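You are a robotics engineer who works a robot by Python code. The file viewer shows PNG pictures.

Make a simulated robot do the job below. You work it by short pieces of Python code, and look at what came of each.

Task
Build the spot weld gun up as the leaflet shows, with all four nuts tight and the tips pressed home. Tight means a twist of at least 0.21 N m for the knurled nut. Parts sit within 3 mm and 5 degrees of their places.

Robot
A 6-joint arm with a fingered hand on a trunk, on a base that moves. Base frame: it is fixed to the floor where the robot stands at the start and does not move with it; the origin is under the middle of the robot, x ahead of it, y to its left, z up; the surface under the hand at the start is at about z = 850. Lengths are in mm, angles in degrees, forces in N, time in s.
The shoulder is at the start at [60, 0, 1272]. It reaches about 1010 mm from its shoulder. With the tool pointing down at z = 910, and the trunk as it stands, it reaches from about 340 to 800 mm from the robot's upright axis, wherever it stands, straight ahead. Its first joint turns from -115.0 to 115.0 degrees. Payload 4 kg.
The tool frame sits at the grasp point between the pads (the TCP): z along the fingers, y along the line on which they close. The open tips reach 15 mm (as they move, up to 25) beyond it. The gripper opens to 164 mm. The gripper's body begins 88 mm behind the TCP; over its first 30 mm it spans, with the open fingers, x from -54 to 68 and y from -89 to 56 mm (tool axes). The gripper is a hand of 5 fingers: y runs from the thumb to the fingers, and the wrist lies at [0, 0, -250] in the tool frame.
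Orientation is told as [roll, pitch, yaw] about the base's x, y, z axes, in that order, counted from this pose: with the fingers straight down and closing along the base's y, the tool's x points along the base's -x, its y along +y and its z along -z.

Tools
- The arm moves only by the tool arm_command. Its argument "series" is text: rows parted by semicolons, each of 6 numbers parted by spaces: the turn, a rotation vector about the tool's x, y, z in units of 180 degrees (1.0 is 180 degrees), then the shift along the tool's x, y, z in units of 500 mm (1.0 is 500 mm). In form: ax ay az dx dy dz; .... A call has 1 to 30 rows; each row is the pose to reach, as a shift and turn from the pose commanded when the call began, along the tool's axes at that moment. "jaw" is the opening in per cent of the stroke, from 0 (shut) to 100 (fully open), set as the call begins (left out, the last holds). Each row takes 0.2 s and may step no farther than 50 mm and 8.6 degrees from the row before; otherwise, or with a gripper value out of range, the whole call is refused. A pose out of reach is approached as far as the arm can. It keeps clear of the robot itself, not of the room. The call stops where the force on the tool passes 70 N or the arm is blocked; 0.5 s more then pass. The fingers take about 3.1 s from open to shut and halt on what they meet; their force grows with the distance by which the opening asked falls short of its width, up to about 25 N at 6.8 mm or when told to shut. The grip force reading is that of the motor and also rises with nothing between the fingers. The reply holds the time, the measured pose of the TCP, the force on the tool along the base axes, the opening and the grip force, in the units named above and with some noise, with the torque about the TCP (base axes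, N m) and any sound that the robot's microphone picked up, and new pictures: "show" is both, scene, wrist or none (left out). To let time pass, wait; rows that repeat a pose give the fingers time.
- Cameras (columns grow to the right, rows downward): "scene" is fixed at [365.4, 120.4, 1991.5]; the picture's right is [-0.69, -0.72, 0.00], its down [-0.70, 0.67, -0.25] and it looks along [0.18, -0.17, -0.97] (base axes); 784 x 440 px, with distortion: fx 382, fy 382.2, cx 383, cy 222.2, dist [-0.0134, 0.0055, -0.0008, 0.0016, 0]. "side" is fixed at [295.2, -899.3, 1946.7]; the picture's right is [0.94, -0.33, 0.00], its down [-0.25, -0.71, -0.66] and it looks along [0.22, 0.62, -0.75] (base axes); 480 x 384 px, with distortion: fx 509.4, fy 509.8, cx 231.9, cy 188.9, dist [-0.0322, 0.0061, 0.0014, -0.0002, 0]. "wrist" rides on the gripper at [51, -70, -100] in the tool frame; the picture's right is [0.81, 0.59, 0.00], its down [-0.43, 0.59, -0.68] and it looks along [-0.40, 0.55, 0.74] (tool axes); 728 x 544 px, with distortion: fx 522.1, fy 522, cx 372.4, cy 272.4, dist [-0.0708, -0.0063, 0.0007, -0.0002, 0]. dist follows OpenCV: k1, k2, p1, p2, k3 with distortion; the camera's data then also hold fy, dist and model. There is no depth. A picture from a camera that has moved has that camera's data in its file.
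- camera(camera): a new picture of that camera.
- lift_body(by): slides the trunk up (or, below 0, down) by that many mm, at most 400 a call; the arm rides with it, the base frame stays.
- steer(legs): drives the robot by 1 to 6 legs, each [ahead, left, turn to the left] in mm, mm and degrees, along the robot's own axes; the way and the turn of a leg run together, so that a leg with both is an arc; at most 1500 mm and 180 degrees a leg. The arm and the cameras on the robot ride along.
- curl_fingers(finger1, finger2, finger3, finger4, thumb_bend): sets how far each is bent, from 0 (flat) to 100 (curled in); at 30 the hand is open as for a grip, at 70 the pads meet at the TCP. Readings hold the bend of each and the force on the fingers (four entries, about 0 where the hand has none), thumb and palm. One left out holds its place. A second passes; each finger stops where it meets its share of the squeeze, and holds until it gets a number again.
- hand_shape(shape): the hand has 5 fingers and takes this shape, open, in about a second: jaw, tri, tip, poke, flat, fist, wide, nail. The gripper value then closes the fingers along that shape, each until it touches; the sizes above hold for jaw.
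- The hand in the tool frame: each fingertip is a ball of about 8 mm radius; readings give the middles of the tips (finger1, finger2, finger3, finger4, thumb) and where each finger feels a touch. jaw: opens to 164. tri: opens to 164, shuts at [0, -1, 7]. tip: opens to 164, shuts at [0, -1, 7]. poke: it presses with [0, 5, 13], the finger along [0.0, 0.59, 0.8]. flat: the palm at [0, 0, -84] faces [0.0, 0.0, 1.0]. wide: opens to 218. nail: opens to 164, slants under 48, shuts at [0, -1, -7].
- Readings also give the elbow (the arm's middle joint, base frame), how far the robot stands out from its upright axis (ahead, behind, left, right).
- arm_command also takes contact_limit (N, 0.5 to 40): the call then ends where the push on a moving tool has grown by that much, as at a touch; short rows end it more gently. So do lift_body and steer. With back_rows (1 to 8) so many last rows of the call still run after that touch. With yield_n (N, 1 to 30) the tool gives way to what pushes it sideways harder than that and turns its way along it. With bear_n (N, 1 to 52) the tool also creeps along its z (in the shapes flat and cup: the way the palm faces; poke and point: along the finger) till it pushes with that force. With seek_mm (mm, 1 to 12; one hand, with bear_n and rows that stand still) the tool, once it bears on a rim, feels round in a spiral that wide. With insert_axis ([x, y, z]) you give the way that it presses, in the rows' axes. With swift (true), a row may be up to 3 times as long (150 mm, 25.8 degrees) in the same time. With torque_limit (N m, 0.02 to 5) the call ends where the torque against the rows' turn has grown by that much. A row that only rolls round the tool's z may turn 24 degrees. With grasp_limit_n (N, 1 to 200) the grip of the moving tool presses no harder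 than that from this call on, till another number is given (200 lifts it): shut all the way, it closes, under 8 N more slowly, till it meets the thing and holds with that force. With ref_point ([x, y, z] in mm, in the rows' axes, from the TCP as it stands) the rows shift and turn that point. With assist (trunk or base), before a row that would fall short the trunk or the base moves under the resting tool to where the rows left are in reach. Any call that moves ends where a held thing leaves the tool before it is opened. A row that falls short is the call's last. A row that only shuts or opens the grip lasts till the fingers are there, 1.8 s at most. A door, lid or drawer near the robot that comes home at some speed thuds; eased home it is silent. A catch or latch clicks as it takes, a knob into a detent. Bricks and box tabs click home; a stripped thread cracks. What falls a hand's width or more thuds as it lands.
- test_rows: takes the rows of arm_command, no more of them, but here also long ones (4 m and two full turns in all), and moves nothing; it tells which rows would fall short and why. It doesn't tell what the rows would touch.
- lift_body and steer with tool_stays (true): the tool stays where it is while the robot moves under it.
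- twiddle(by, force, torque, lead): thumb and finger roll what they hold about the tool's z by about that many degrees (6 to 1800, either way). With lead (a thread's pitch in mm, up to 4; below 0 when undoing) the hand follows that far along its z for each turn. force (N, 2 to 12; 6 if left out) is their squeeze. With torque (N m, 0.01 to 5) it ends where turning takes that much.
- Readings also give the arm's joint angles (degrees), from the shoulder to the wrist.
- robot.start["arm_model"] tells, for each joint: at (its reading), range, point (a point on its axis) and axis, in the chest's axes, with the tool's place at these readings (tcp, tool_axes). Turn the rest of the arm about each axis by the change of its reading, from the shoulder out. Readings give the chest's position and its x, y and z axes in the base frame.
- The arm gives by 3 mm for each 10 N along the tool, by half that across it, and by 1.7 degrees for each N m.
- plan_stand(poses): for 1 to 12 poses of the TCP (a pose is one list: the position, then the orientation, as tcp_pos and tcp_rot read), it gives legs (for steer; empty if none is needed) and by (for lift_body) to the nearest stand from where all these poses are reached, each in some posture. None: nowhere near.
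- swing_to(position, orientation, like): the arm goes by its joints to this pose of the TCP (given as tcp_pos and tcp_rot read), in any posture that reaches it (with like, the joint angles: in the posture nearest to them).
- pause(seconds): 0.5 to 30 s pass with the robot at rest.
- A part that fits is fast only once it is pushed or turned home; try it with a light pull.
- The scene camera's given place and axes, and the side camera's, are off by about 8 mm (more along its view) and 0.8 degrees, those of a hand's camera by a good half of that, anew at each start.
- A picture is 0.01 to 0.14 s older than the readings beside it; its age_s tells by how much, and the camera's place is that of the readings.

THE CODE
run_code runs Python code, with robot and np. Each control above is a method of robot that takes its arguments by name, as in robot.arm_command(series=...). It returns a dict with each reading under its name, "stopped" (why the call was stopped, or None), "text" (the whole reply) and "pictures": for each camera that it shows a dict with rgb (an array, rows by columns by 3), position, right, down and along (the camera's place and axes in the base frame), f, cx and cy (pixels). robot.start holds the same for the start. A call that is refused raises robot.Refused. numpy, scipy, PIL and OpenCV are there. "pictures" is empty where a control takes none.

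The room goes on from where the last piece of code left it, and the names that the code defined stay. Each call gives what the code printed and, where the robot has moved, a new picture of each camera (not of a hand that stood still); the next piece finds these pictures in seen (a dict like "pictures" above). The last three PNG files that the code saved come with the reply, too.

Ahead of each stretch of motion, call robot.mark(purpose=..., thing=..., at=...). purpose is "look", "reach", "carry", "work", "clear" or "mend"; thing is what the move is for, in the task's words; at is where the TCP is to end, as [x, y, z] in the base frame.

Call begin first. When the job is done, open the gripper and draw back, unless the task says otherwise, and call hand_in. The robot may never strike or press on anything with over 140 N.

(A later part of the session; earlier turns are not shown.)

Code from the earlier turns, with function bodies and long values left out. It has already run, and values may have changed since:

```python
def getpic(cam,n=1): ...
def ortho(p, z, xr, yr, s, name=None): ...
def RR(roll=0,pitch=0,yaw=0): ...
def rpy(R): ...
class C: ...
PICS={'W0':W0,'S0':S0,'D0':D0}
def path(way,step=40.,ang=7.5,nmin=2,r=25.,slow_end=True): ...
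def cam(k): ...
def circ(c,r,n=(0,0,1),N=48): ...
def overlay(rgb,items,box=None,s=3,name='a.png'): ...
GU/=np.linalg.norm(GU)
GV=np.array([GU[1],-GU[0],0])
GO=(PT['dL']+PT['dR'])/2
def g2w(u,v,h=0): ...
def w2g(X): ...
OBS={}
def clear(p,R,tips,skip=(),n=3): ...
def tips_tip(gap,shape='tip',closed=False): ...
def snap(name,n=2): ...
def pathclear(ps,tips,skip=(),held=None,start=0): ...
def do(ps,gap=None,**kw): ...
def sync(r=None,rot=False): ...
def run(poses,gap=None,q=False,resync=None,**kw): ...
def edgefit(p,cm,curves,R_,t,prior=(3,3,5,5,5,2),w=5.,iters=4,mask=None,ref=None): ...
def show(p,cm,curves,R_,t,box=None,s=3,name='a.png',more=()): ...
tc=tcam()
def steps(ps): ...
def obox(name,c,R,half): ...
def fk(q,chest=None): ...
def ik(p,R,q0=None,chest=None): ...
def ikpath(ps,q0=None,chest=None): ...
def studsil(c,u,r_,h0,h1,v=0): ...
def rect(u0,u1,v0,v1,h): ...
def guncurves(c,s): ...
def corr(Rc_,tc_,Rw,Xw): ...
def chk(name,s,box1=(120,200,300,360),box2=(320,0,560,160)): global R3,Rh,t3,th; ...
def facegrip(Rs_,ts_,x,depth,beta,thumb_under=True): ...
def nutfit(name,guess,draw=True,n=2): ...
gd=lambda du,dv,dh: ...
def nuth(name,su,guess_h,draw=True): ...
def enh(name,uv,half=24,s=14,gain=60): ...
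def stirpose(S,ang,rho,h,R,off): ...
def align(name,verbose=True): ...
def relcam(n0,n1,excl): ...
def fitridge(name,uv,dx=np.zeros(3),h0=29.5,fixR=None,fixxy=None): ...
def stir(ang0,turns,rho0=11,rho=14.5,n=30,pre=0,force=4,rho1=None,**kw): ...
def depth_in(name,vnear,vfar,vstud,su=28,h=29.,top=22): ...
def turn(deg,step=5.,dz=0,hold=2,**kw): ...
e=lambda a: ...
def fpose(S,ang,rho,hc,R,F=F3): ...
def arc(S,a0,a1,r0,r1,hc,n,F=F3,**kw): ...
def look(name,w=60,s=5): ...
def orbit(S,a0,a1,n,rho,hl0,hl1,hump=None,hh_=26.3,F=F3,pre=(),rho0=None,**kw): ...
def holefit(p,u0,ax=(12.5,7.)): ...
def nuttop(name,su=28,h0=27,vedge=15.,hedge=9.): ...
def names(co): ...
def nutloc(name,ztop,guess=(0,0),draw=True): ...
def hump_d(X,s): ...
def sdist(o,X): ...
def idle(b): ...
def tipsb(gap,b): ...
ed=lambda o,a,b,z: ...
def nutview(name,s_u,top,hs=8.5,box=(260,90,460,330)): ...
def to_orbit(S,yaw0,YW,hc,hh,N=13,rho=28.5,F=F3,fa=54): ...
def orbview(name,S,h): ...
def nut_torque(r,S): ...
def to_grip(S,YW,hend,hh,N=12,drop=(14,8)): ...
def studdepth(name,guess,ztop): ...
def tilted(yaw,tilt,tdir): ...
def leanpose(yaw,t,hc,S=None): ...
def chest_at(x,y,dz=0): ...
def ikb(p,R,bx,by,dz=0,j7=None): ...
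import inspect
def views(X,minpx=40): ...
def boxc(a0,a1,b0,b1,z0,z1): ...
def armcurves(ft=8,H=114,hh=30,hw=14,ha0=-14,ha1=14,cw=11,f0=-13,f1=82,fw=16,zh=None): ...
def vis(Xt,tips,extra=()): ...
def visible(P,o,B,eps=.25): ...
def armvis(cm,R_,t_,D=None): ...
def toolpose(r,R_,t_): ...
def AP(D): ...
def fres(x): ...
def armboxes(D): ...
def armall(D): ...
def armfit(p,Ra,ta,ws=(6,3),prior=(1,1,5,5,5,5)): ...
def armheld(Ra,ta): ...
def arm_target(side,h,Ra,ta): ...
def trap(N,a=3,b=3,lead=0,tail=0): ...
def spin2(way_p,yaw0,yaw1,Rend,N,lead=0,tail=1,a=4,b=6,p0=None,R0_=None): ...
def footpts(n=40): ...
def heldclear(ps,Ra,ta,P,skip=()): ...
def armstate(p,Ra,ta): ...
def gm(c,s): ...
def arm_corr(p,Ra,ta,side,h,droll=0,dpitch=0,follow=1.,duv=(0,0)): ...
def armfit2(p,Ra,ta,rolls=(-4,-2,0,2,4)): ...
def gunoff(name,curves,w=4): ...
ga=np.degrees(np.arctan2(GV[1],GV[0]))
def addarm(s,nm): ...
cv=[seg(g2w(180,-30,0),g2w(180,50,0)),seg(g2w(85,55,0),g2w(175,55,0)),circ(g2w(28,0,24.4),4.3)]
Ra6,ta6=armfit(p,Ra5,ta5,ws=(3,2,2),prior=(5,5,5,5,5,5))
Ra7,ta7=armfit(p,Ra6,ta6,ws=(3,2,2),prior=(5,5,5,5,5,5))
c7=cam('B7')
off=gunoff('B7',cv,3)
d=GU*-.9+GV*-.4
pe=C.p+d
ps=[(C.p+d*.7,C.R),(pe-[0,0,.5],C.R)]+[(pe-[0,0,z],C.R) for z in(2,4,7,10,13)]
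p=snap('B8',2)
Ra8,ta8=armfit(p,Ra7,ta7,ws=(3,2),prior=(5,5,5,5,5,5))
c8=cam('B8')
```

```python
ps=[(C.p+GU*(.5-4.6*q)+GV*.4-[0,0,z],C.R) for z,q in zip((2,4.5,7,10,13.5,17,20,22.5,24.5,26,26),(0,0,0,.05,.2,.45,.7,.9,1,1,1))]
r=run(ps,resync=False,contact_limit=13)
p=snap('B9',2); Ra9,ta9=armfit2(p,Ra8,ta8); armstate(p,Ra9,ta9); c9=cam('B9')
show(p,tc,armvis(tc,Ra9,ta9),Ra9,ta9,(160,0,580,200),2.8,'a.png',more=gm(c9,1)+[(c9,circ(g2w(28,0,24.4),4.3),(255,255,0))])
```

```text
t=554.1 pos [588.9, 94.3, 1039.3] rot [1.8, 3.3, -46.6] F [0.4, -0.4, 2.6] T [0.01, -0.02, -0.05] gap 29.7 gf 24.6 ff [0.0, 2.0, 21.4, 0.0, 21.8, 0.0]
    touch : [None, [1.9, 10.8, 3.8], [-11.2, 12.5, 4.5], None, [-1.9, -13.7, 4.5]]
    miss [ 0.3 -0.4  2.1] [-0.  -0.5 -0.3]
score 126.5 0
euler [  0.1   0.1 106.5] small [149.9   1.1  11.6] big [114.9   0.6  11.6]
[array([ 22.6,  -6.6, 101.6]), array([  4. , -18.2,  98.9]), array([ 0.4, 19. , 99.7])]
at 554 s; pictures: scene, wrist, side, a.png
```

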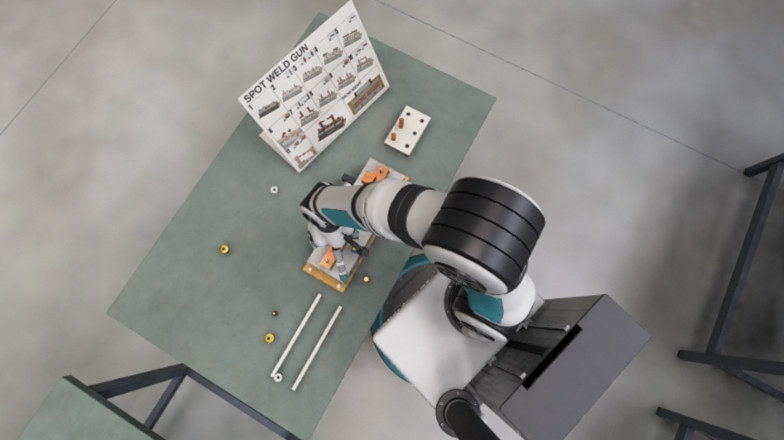

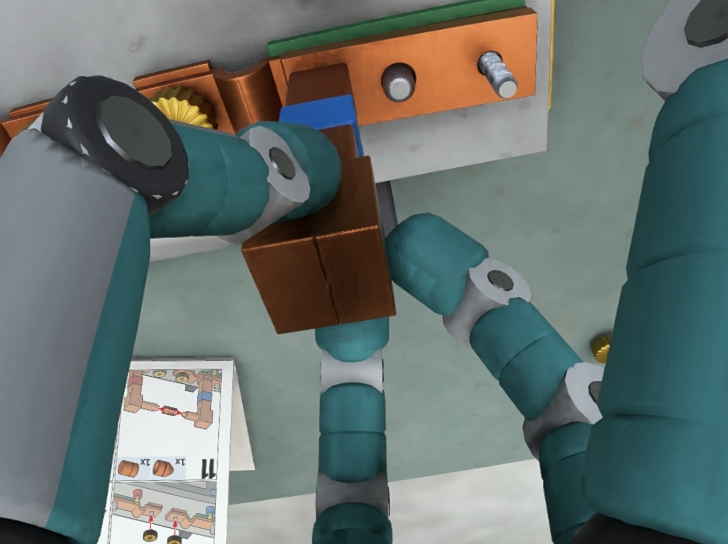

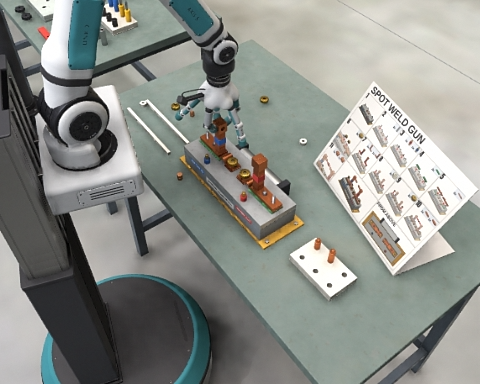

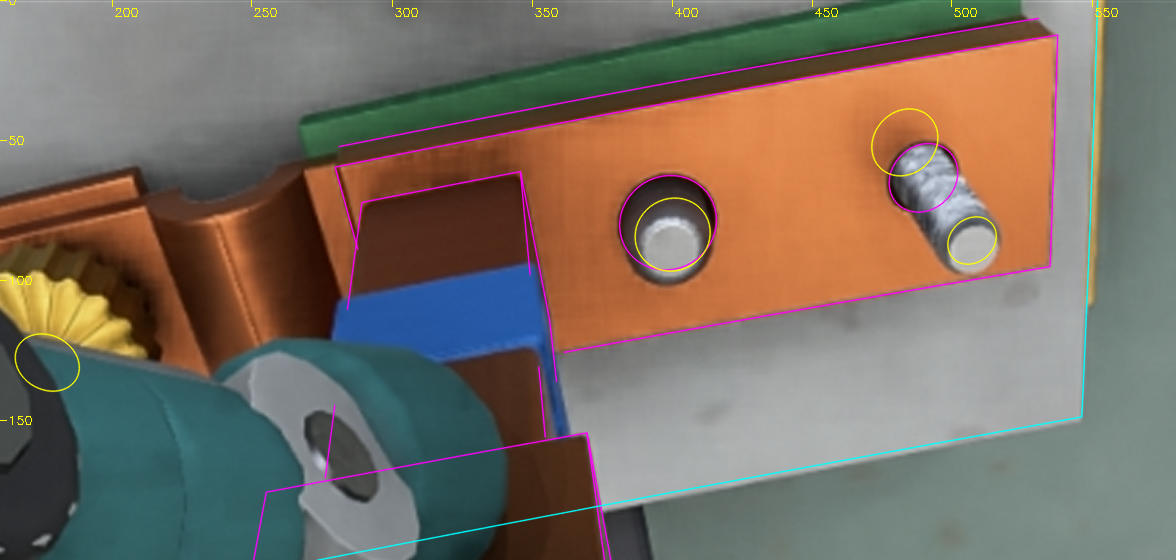

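```python
def addarm(s,nm):
    OBS[nm+'foot']=('b',g2w(s*120.5,0,0)[:2],ga,16,47.5,GO[2]+9,GO[2]+19)
    OBS[nm+'col']=('b',g2w(s*86,0,0)[:2],ga,11.7,11.7,GO[2]+9,GO[2]+96)
    OBS[nm+'head']=('b',g2w(s*86,0,0)[:2],ga,14,15,GO[2]+95.5,GO[2]+125.2)
addarm(-1,'R'); addarm(1,'L')
robot.mark(purpose="clear",thing="blue arm",at=list((C.p+[0,0,30]).round()))
sync(rot=True); pc=C.p.copy(); Rc0=C.R.copy()
pre=[(pc,Rc0)]*3+[(pc+[0,0,3],Rc0),(pc+[0,0,12],Rc0),(pc+[0,0,24],Rc0)]
Rg=RR(0,0,14); pg=np.array([872.8,124.5,866.3]); ph=pg+[0,0,32]
ps2=spin2([pc+[15,0,48],[720,115,1085],[850,128,980],ph+[0,0,20],ph],rpy(Rc0)[2],14,Rg,15,a=1.3,b=4,tail=3,p0=pre[-1][0],R0_=Rc0)
ps=pre+ps2
print(steps(ps),pathclear(ps,tips_tip(54),start=3),pathclear(ps,tips_tip(36),start=8),clear(pg,Rg,tips_tip(36),skip=('wash','table')),clear(pg,Rg,tips_tip(20,closed=True),skip=('wash',)))
```

```text
(np.float64(30.0), np.float64(6.2)) [(9.0, 'Lhead', 'f5.2', 6), (16.1, 'Lcol', 'f5.2', 3), (17.2, 'leaflet', 'f5.0', 20), (29.3, 'wash', 'f3.2', 20)] [(18.0, 'Lhead', 'f5.2', 8), (24.4, 'wash', 'f3.2', 20), (25.8, 'leaflet', 'f5.0', 20), (46.5, 'Lcol', 'f1.2', 12)] [(23.0, 'leaflet', 'f5.0'), (50.2, 'cylinder', 'f1.2'), (89.0, 'gunplate', 'f1.2')] [(0.9, 'table', 'f1.2'), (30.9, 'leaflet', 'f5.0'), (77.8, 'cylinder', 'f1.2')]
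at 554 s; pictures: none, as the robot has not moved
```

```python
r=run(ps[:8],gap=54,resync=False)
robot.mark(purpose="reach",thing="white spacer",at=list(pg.round()))
r=do(ps[8:],gap=38)
p=snap('K1',2); c=cam('K1')
overlay(p['rgb'],[(c,circ(np.array([872.8,124.5,862]),11),(255,0,255)),(c,circ(np.array([872.8,124.5,850.2]),11),(255,0,255))],(280,60,440,220),6,'a.png');
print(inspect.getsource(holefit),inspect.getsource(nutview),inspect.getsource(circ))
```

```text
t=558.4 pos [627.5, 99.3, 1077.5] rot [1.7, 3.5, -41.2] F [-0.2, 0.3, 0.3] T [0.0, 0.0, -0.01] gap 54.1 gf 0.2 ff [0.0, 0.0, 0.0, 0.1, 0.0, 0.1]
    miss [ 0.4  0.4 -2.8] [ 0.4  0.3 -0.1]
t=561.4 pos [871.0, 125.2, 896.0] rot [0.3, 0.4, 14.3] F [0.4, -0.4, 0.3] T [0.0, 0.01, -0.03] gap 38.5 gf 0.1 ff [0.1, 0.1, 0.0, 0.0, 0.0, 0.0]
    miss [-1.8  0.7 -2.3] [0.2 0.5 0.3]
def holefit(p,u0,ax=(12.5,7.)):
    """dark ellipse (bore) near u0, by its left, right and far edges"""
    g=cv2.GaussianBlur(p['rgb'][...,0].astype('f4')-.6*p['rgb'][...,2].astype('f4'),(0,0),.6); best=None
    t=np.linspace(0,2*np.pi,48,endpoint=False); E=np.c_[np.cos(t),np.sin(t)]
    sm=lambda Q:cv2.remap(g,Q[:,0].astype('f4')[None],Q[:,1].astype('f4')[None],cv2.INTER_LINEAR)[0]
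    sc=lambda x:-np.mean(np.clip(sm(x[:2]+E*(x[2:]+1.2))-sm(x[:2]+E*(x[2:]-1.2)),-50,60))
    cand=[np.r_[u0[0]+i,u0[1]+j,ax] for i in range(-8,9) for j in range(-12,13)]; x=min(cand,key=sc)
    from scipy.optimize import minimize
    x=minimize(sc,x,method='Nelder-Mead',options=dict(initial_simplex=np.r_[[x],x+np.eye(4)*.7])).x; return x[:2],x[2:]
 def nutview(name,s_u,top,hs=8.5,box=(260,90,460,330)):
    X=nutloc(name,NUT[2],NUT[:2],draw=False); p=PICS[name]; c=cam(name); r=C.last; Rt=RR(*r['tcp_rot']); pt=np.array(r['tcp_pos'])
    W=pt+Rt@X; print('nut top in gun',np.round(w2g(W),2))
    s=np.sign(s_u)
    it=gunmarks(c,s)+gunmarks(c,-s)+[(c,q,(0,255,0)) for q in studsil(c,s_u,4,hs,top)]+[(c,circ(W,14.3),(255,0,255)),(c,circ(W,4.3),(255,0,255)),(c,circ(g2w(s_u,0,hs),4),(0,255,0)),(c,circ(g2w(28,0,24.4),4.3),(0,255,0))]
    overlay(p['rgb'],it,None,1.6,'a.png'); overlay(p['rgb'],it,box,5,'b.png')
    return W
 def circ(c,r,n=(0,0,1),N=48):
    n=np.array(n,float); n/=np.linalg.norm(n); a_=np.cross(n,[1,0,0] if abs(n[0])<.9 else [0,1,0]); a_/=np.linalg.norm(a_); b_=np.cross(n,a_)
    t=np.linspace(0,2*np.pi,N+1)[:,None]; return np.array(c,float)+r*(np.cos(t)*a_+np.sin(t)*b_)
at 561 s; pictures: scene, wrist, side, a.png
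```

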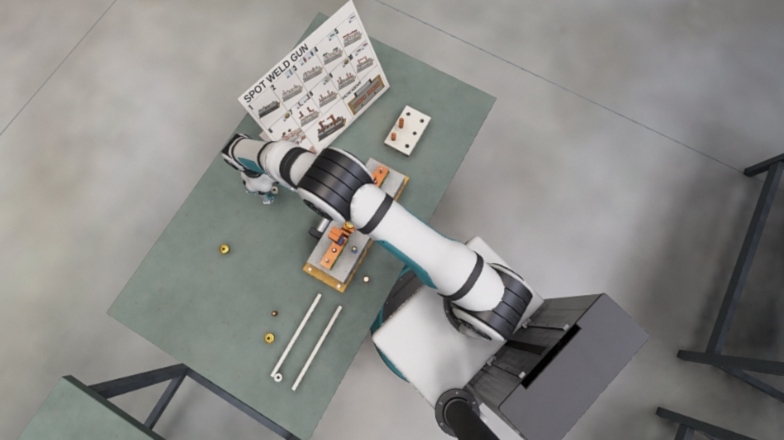

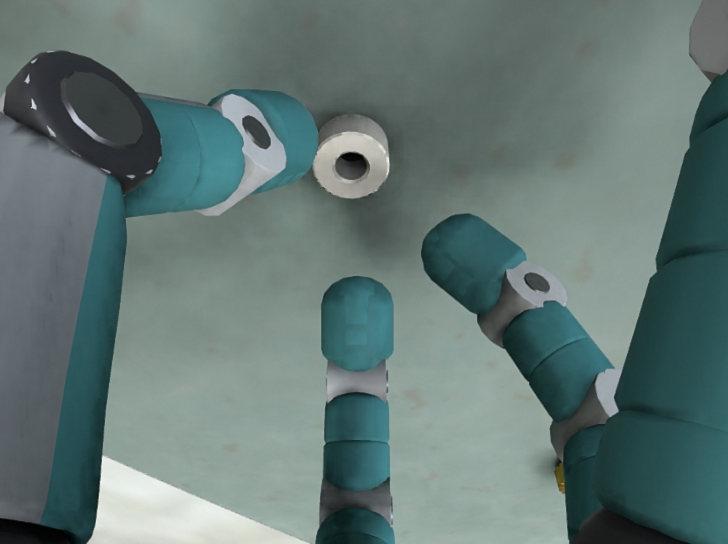

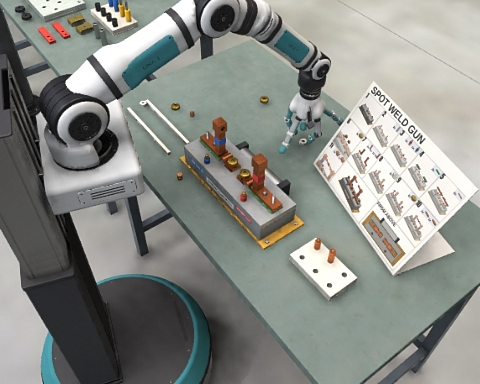

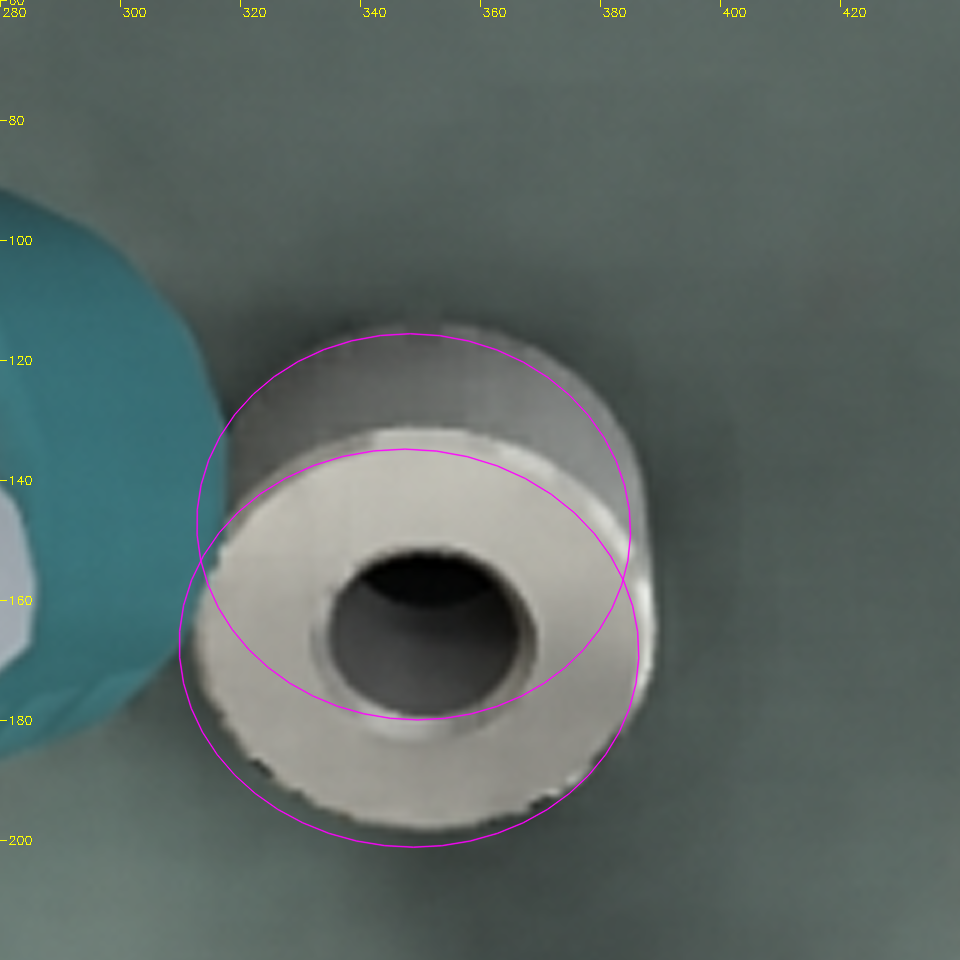

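```python
CAMAZ=np.degrees(np.arctan2(-70,51))
def arc(r_,z,a0,a1,N=30):
    t=np.radians(np.linspace(a0,a1,N))+np.radians(CAMAZ); return np.c_[r_*np.cos(t),r_*np.sin(t),z+0*t]
# model in tool axes, origin at the centre of the top face, z down
SPC=[arc(10.9,.55,95,265),arc(10.9,11.5,-85,85),arc(4.7,.55,0,360,40),arc(10.9,.55,-70,70)]
def spfit(p,t0,zs=.3,R_=None,rs=.01):
    R_,t=edgefit(p,tc,SPC,np.eye(3) if R_ is None else R_,np.array(t0,float),prior=(rs,rs,.01,5,5,zs),w=4); return R_,t
zt=r['tcp_pos'][2]-862.2
_,ts=spfit(p,[1,-1,zt],zs=1.5); show(p,tc,SPC,np.eye(3),ts,(290,90,410,210),6,'a.png'); print(zt,ts)
sync(rot=True)
Rg=RR(0,0,rpy(C.R)[2]); pg=C.p+C.R@ts-Rg@np.array([0,-.3,4.3]); print(pg.round(1))
ps=path([(np.r_[pg[:2],pg[2]+14],Rg),(pg+[0,0,.3],Rg)],step=11,r=4)
r=do(ps,gap=33,resync=False,contact_limit=4)
p=snap('K2',2); _,ts=spfit(p,[0,-.3,4.5],zs=1.5); show(p,tc,SPC,np.eye(3),ts,(290,160,420,290),6,'b.png')
```

```text
edgefit n 115 rot [ 0. -0. -0.] t [-0.52 -1.73 33.57] med 0.28 sd [0.01 0.01 0.01 0.21 0.24 0.57]
33.799999999999955 [-0.52 -1.73 33.57]
[871.6 124.1 866.7]
t=563.0 pos [871.1, 125.5, 866.2] rot [-0.3, 0.1, 14.3] F [-0.5, 0.4, 2.8] T [0.04, 0.02, 0.01] gap 33.4 gf 0.1 ff [0.1, 1.7, 0.4, 0.0, 0.0, 0.0]
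    touch : [None, [13.4, 18.7, 16.3], [-11.7, 20.1, 16.5], None, None]
    miss [-0.5  1.4 -0.8] [-0.3  0.   0. ]
edgefit n 119 rot [-0. -0.  0.] t [-0.47 -1.04  4.18] med 0.28 sd [0.01 0.01 0.01 0.19 0.24 0.42]
at 563 s; pictures: scene, wrist, side, a.png, b.png
```

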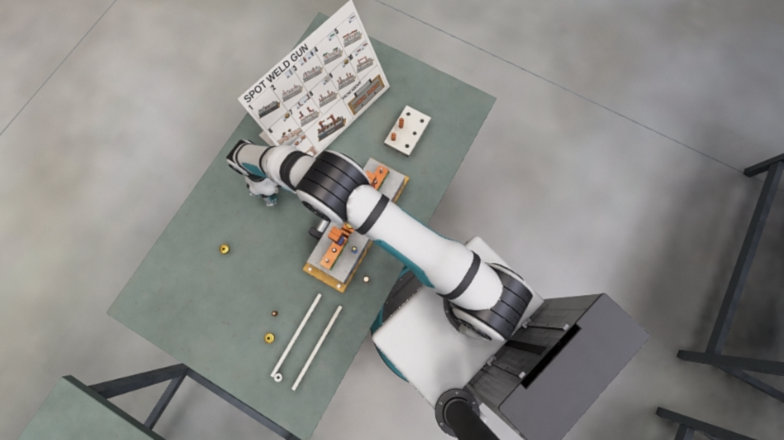

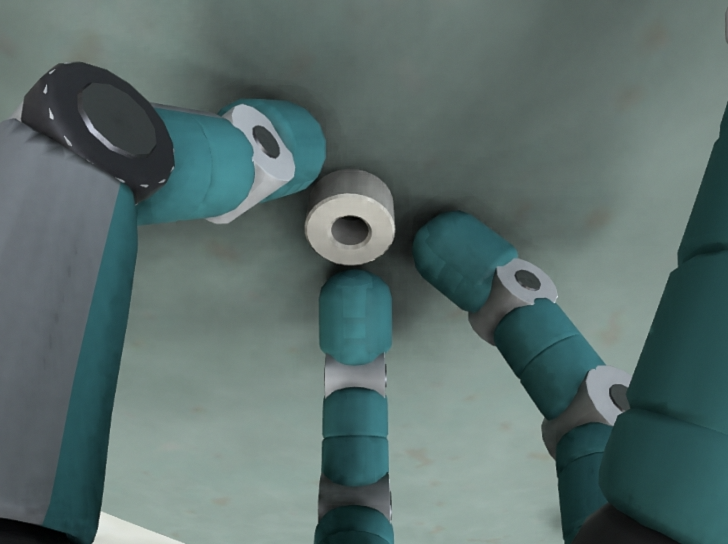

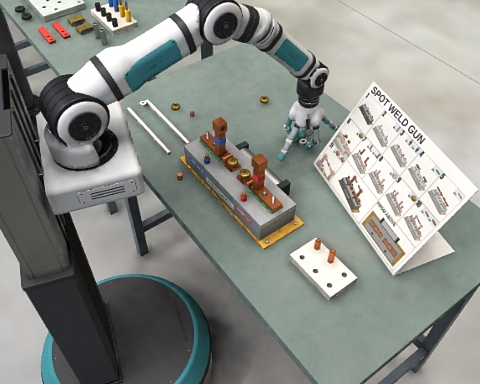

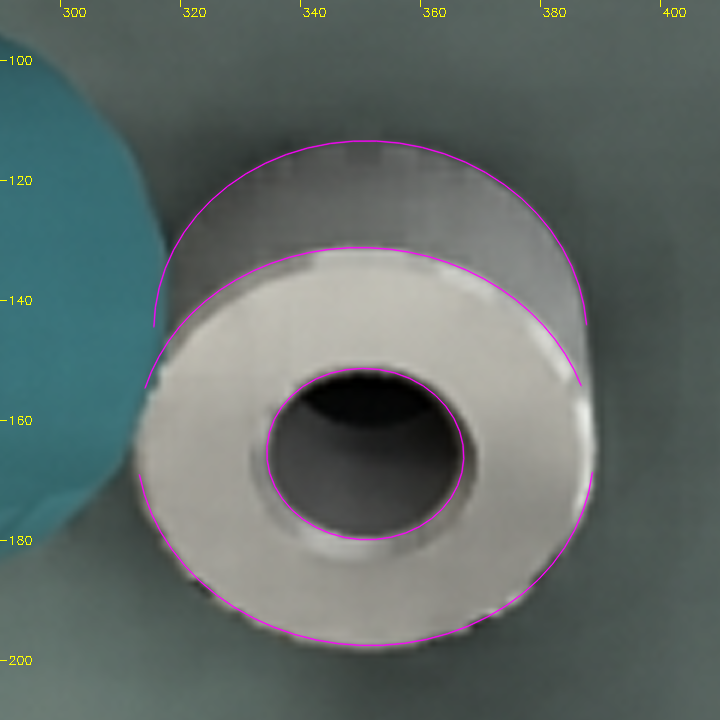

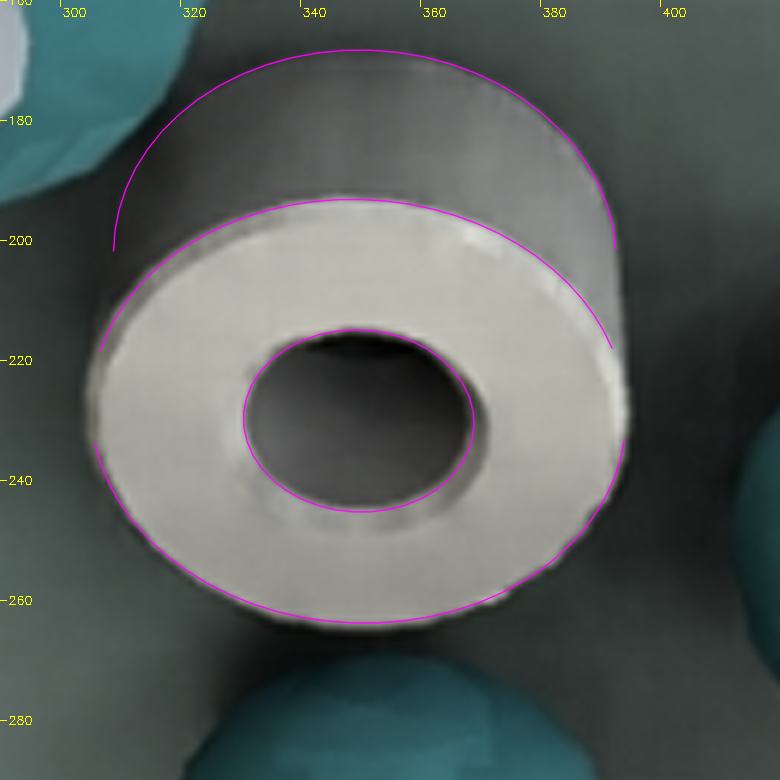

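```python
pc=C.p+C.R@np.array([-.4,-.6,0])
r=run([(pc,C.R)]*3,gap=0,grasp_limit_n=8,resync=False)
p=snap('K3',2); Rs,ts=spfit(p,ts,zs=1.5,rs=3); print(r['fingertips'])
robot.mark(purpose="carry",thing="white spacer",at=list(g2w(-150,0,42).round()))
r=run([(C.p+[0,0,3],C.R),(C.p+[-1,0,10],C.R),(C.p+[-3,0,22],C.R)],resync=False)
p=snap('K4',2); Rs,ts=spfit(p,ts,zs=1.5,R_=Rs,rs=3); show(p,tc,SPC,Rs,ts,(270,140,440,310),5,'a.png')
```

```text
t=564.4 pos [873.7, 123.7, 865.3] rot [-0.3, 0.2, 14.3] F [-0.6, -0.1, 2.8] T [0.02, 0.02, 0.03] gap 18.5 gf 8.7 ff [0.0, 6.4, 3.7, 0.0, 8.2, 0.0]
    mean force : [-0.23, 0.12, 3.37]
    touch : [None, [7.9, 9.1, 8.7], [-8.0, 8.0, 6.0], None, [0.4, -11.0, 7.1]]
    miss [ 1.6  0.1 -1.7] [-0.3  0.1  0. ]
edgefit n 80 rot [-0.34 -1.26 -0.  ] t [0.04 0.38 4.27] med 0.24 sd [0.94 0.59 0.01 0.23 0.29 0.5 ]
[[107.7, -35.5, -6.1], [9.3, 14.5, 6.3], [-10.6, 14.4, 6.7], [-103.7, -33.8, -2.1], [-0.1, -16.1, 5.9]]
t=565.5 pos [869.5, 123.9, 885.3] rot [-0.3, 0.2, 14.3] F [-0.4, -0.1, 0.4] T [-0.01, 0.03, -0.02] gap 18.4 gf 7.5 ff [0.0, 4.8, 3.8, 0.1, 7.7, 0.0]
    touch : [None, [7.2, 8.2, 6.7], [-6.7, 7.7, 6.3], None, [0.3, -10.7, 5.8]]
    miss [ 0.4  0.3 -3.7] [-0.3  0.1  0. ]
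edgefit n 80 rot [-0.13 -0.68  0.  ] t [-0.01  0.69  4.8 ] med 0.24 sd [0.91 0.58 0.01 0.23 0.3  0.52]
at 565 s; pictures: scene, wrist, side, a.png
```

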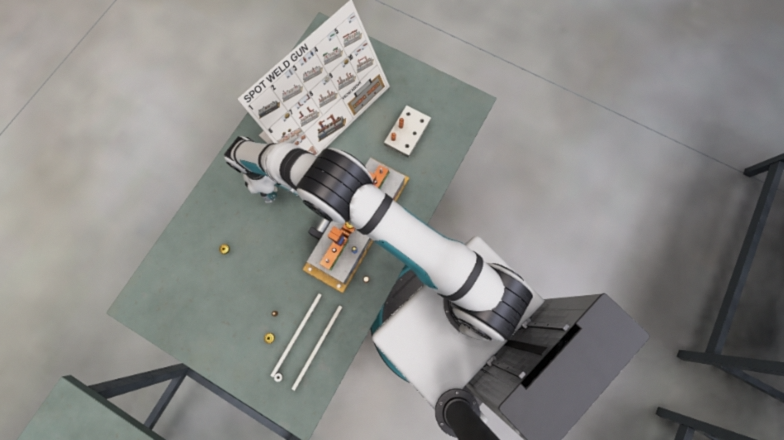

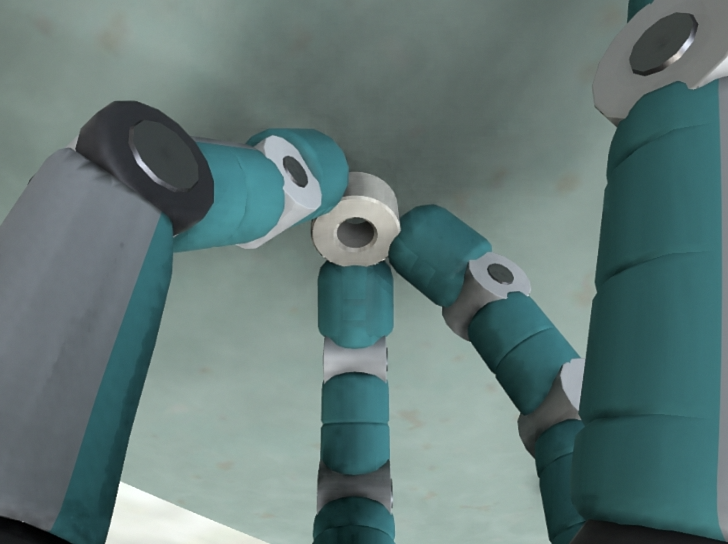

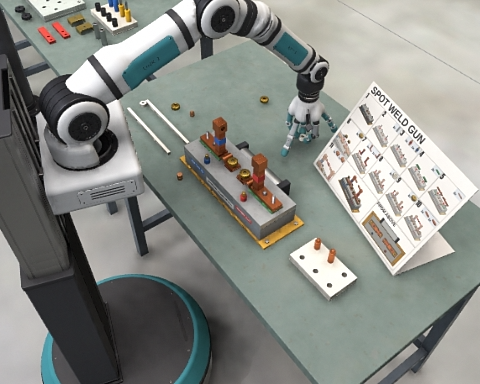

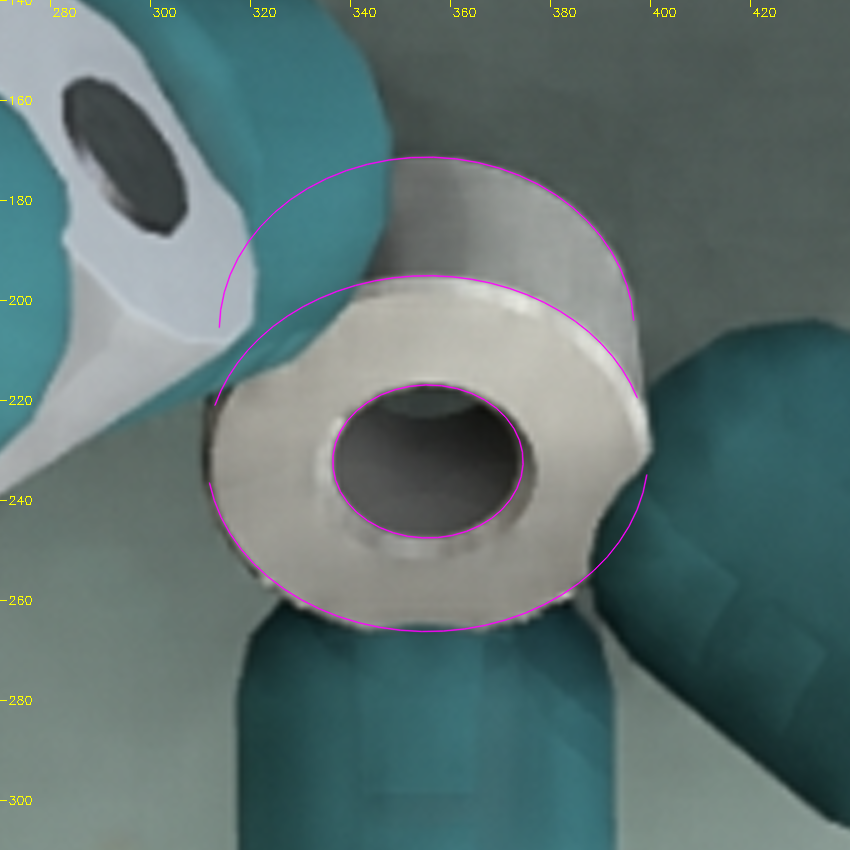

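```python
OBS.pop('wash',None)
for s_,k in((1,'studL'),(-1,'studR')): OBS[k]=('c',g2w(s_*150,0,0)[:2],4,GO[2],GO[2]+44.5)
Re=RR(0,0,17.2); pe=g2w(-150,0,66.5)-Re@np.array([ts[0],ts[1],0])
T=tips_tip(18.5,closed=True)
ps=spin2([g2w(20,170,40),g2w(-110,120,105),g2w(-170,45,112),g2w(-156,0,92),pe],rpy(C.R)[2],17.2,Re,16,a=2,b=5)
print(steps(ps),pathclear(ps,T,held=np.array([[0,0,10,12.]])))
for h in(66,50,44,41,38,35): print(h,clear(g2w(-150,0,h),Re,T,skip=('studR',)))
```

```text
(np.float64(32.9), np.float64(0.2)) [(0.0, 'studR', 'held', 15), (6.4, 'Rhead', 'f3.0', 15), (12.0, 'Rcol', 'f2.1', 15), (14.8, 'cylinder', 'f1.2', 3)]
66 [(5.9, 'Rhead', 'f2.0'), (11.0, 'Rcol', 'f2.1'), (29.9, 'dowR', 'f3.2')]
50 [(5.8, 'Rhead', 'f2.0'), (9.9, 'Rcol', 'f2.0'), (16.0, 'Rfoot', 'f5.2')]
44 [(4.6, 'Rhead', 'palm'), (9.9, 'Rcol', 'f2.0'), (10.0, 'Rfoot', 'f5.2')]
41 [(1.9, 'Rhead', 'palm'), (7.0, 'Rfoot', 'f5.2'), (9.9, 'Rcol', 'f2.0')]
38 [(-0.6, 'Rhead', 'palm'), (4.0, 'Rfoot', 'f5.2'), (9.5, 'dowR', 'f3.2')]
35 [(-3.0, 'Rhead', 'palm'), (1.0, 'Rfoot', 'f5.2'), (8.1, 'dowR', 'f3.2')]
at 565 s; pictures: none, as the robot has not moved
```

```python
r=do(ps)
def studloc(name,s,hlo=21,hhi=41,w=4):
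    p_=PICS[name]; c_=cam(name); cvs=studsil(c_,s*150,4,hlo,hhi)+[circ(g2w(s*150,0,19),4.7)]
    return cvs
def spview(name,s,ts,Rs,box=(270,90,450,300)):
    p=PICS[name]; c=cam(name); r=p['r']; Rt=RR(*r['tcp_rot']); pt=np.array(r['tcp_pos'])
    print('bottom centre in gun',w2g(pt+Rt@(ts+Rs@[0,0,12])).round(2))
    more=[(c,q,(0,255,0)) for q in studloc(name,s)+[circ(g2w(s*150,0,44),3),circ(g2w(s*115,0,26),4.5)]+rect(s*73,s*168,-16,16,19)]
    show(p,tc,SPC,Rs,ts,box,5,'a.png',more=more)
p=snap('K5',2); Rs,ts=spfit(p,ts,zs=1.5,R_=Rs,rs=3); spview('K5',-1,ts,Rs,(240,60,480,290))
```

```text
t=569.1 pos [663.8, -138.9, 989.1] rot [-0.3, -0.1, 16.8] F [0.0, 0.5, 0.3] T [-0.01, 0.01, 0.0] gap 17.6 gf 8.4 ff [0.0, 4.9, 3.3, 0.0, 7.4, 0.1]
    touch : [None, [7.2, 8.1, 7.4], [-7.1, 8.6, 5.7], None, [-0.1, -11.2, 5.4]]
    miss [ 1.2 -0.3 -0.9] [-0.3 -0.2 -0.4]
edgefit n 82 rot [ 0.68  2.04 -0.  ] t [-0.2   0.56  4.79] med 0.23 sd [1.15 0.56 0.01 0.22 0.27 0.47]
bottom centre in gun [-150.89    1.27   48.82]
at 569 s; pictures: scene, wrist, side, a.png
```

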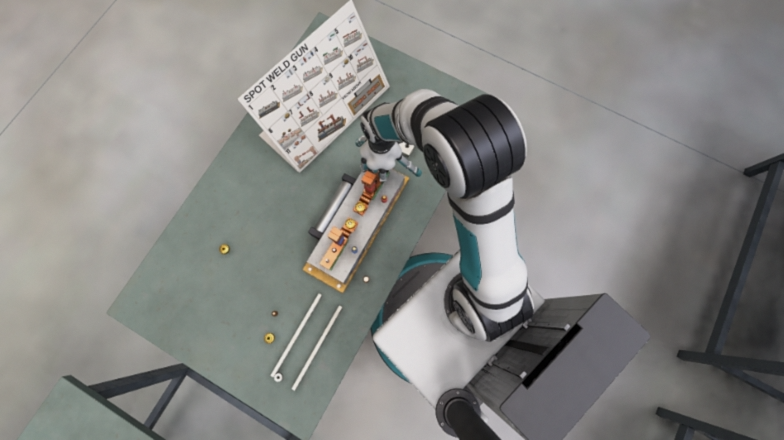

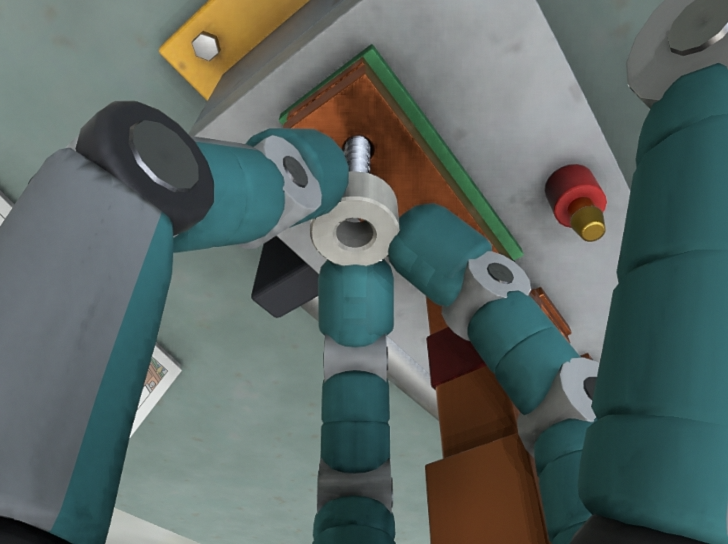

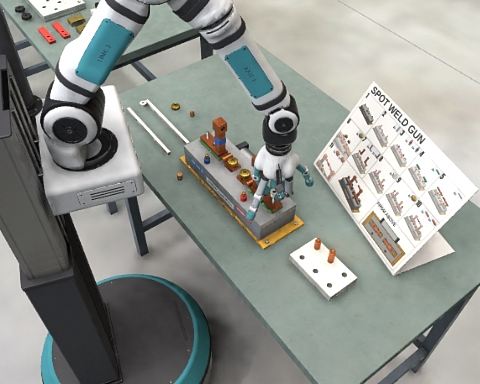

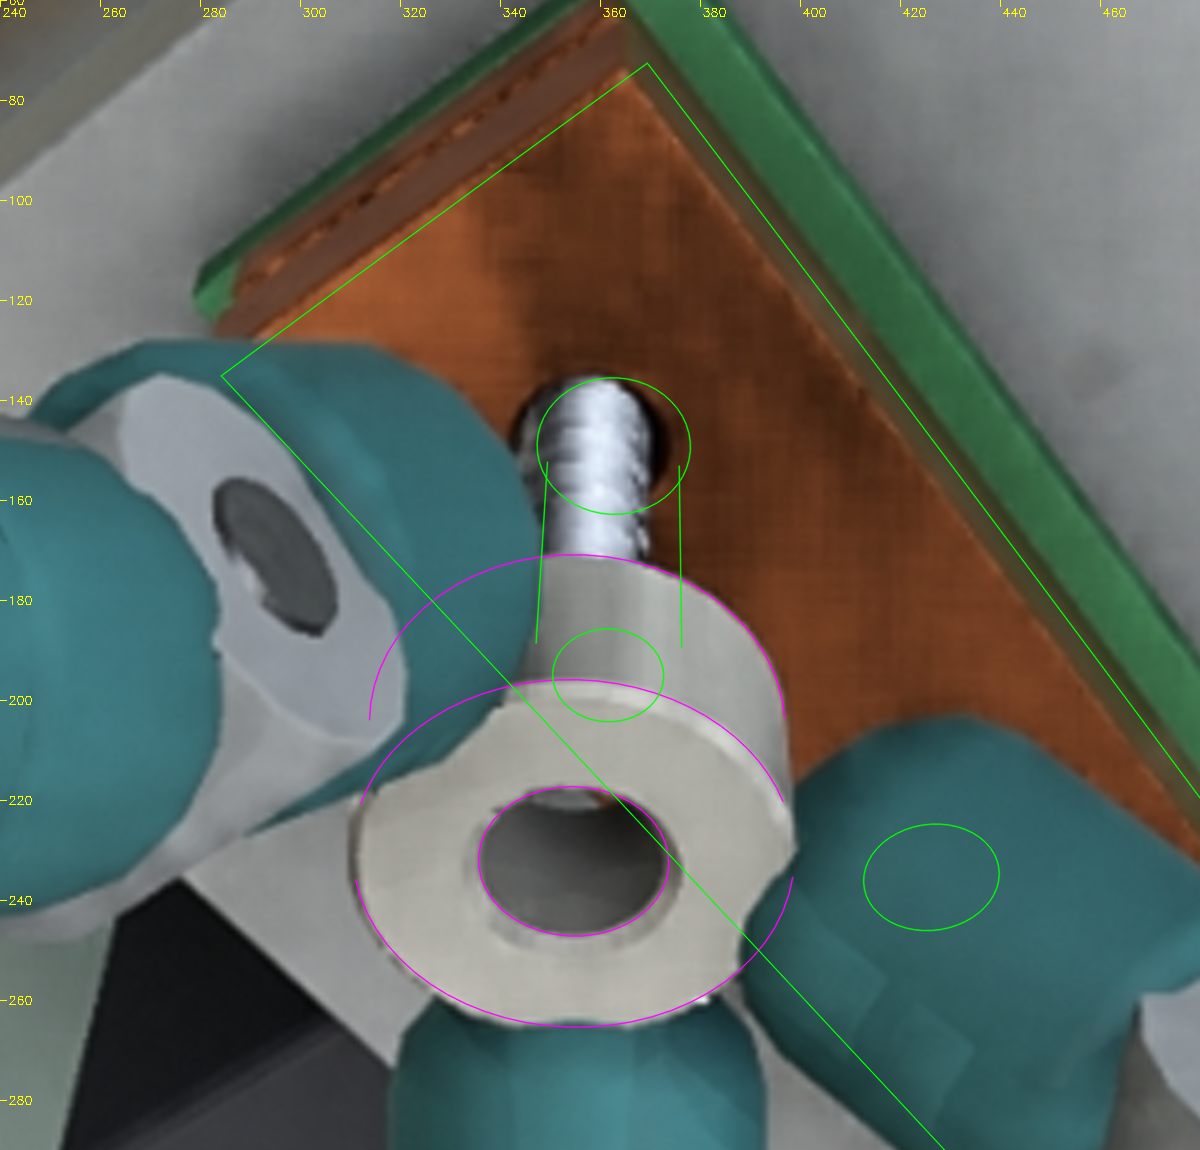

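```python
ps=[(C.p-[0,0,z],C.R) for z in(2,4.5,7,10.5,15,19.5,23)]
r=run(ps,resync=False,contact_limit=2.5)
p=snap('K6',2); Rs,ts=spfit(p,ts,zs=1.5,R_=Rs,rs=3); spview('K6',-1,ts,Rs,(240,60,480,290))
```

```text
t=571.0 pos [661.9, -138.4, 964.8] rot [-0.3, -0.1, 16.8] F [0.4, 0.9, -0.2] T [-0.02, -0.04, 0.02] gap 17.5 gf 8.1 ff [0.1, 4.8, 3.5, 0.0, 7.8, 0.1]
    touch : [None, [6.9, 7.8, 7.3], [-7.5, 7.8, 7.1], None, [0.5, -11.3, 5.9]]
    miss [-0.9  0.3 -2.1] [-0.3 -0.2 -0.4]
edgefit n 80 rot [-0.36 -0.1   0.  ] t [-0.45  0.17  4.36] med 0.49 sd [1.32 0.68 0.01 0.3  0.42 0.74]
bottom centre in gun [-150.17   -0.14   24.95]
at 571 s; pictures: scene, wrist, side, a.png
```

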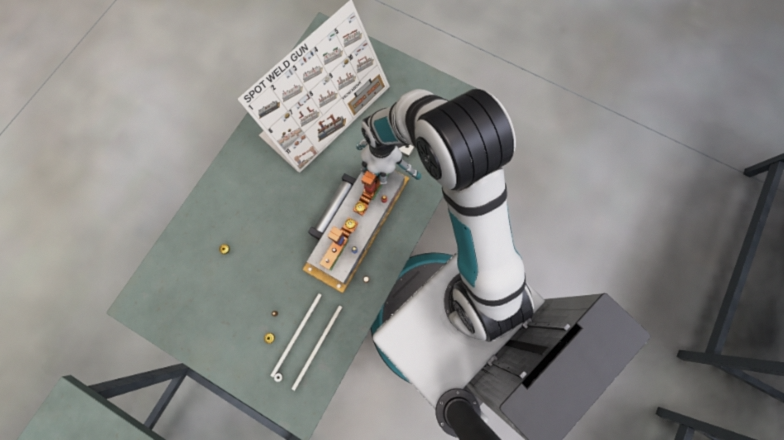

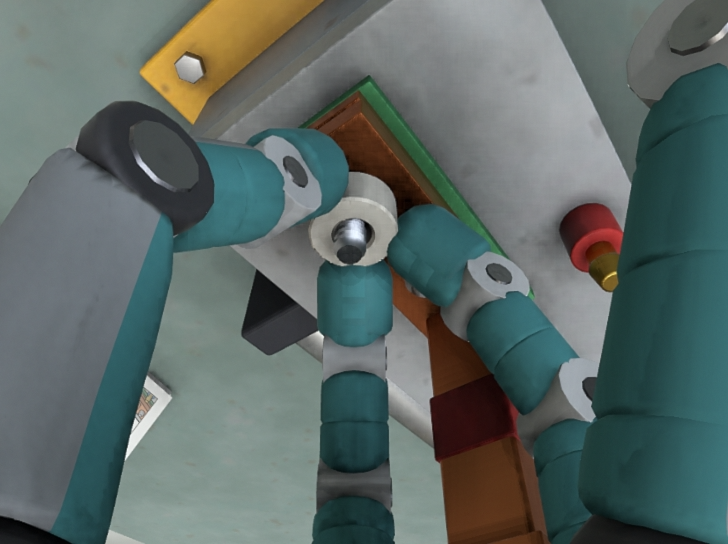

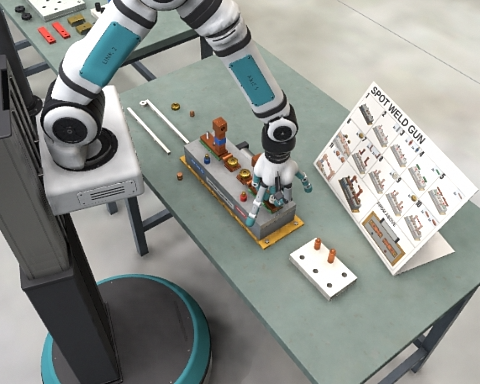

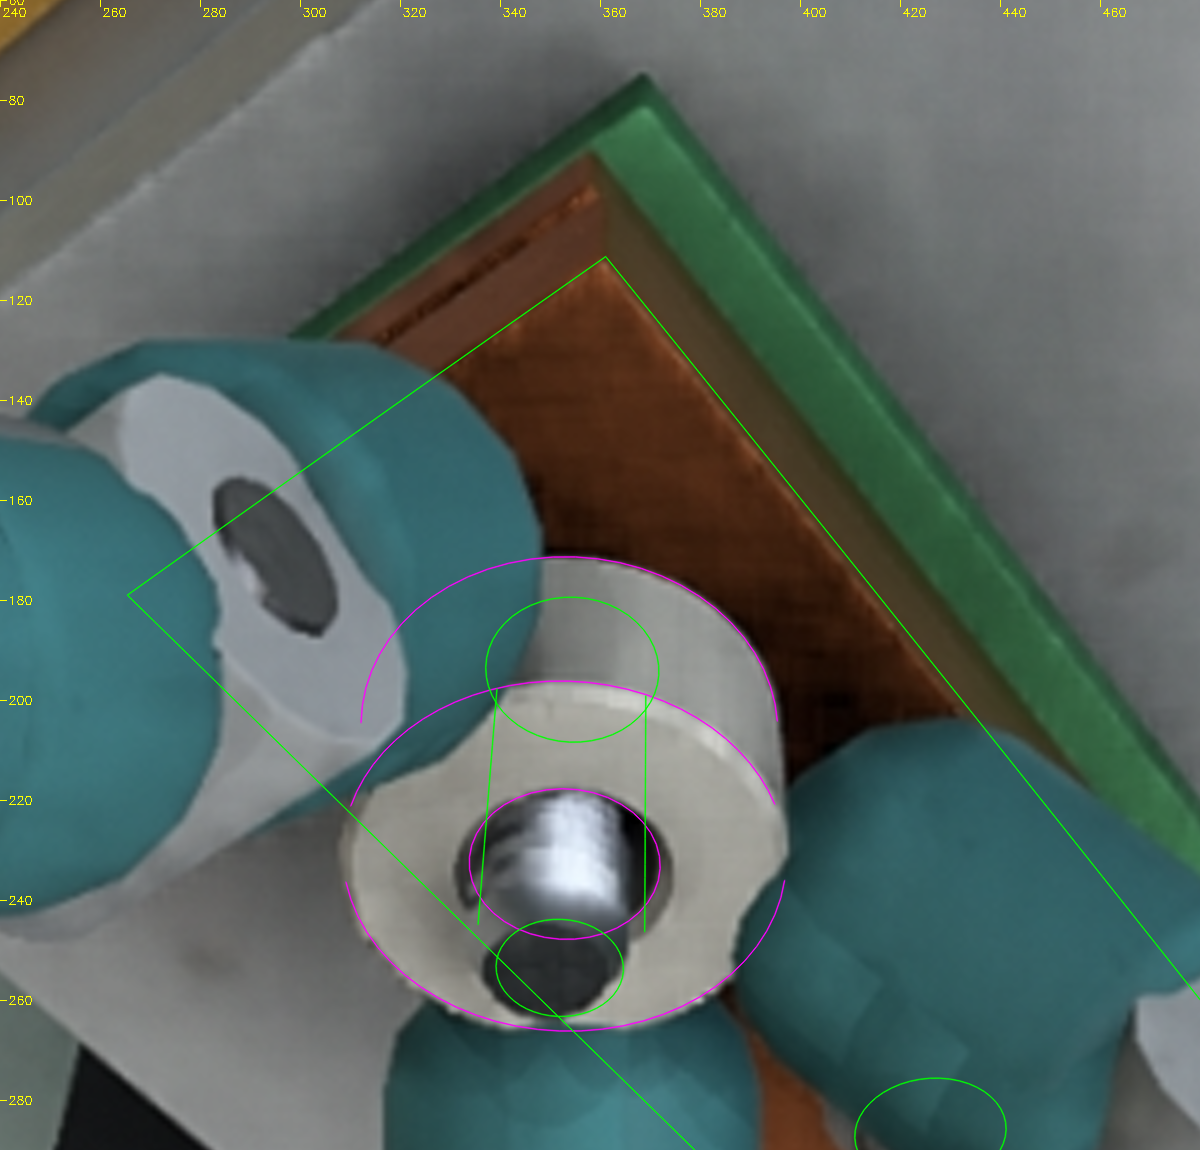

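```python
vs=views([440,468.5,860],15); print(vs)
print(views([539,419.5,860],30))
for g_ in(26,30,36): print(g_,clear(C.p,C.R,tips_tip(g_),skip=('studR',)))
ps_=getpic('scene',8); PICS['S5']=ps_
ortho(ps_,862,(400,620),(330,520),5,'a.png');
```

```text
[(254, 'ST3', [533.0, 474.0]), (261, 'ST4', [524.0, 435.0]), (264, 'ST2', [525.0, 437.0]), (266, 'SV3', [481.0, 287.0]), (280, 'ST1', [504.0, 374.0]), (281, 'SV4', [508.0, 326.0]), (592, 'W0', [682.0, 415.0]), (1187, 'S0', [278.0, 377.0]), (1187, 'S1', [278.0, 377.0]), (1187, 'S3', [278.0, 377.0]), (1757, 'D0', [142.0, 102.0]), (1757, 'D1', [142.0, 102.0]), (1757, 'D2', [142.0, 102.0]), (1757, 'D3', [142.0, 102.0]), (1757, 'D4', [142.0, 102.0])]
[(128, 'N37', [493.0, 100.0]), (136, 'N38', [479.0, 77.0]), (150, 'N36', [361.0, 182.0]), (234, 'ST3', [281.0, 461.0]), (237, 'SV3', [256.0, 316.0]), (243, 'ST4', [285.0, 422.0]), (245, 'ST2', [287.0, 423.0]), (247, 'SV4', [296.0, 358.0]), (263, 'ST1', [287.0, 357.0]), (560, 'W0', [568.0, 429.0]), (560, 'tR0', [130.0, 498.0]), (1185, 'S0', [269.0, 338.0]), (1185, 'S1', [269.0, 338.0]), (1185, 'S3', [269.0, 338.0]), (1730, 'D0', [175.0, 105.0]), (1730, 'D1', [175.0, 105.0]), (1730, 'D2', [175.0, 105.0]), (1730, 'D3', [175.0, 105.0]), (1730, 'D4', [175.0, 105.0])]
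26 [(4.4, 'Rhead', 'palm'), (9.4, 'Rfoot', 'f2.2'), (10.1, 'Rcol', 'f2.0')]
30 [(4.4, 'Rhead', 'palm'), (9.4, 'Rfoot', 'f2.2'), (10.1, 'Rcol', 'f2.0')]
36 [(4.4, 'Rhead', 'palm'), (9.4, 'Rfoot', 'f2.2'), (10.2, 'Rcol', 'f2.0')]
at 571 s; pictures: a.png
```

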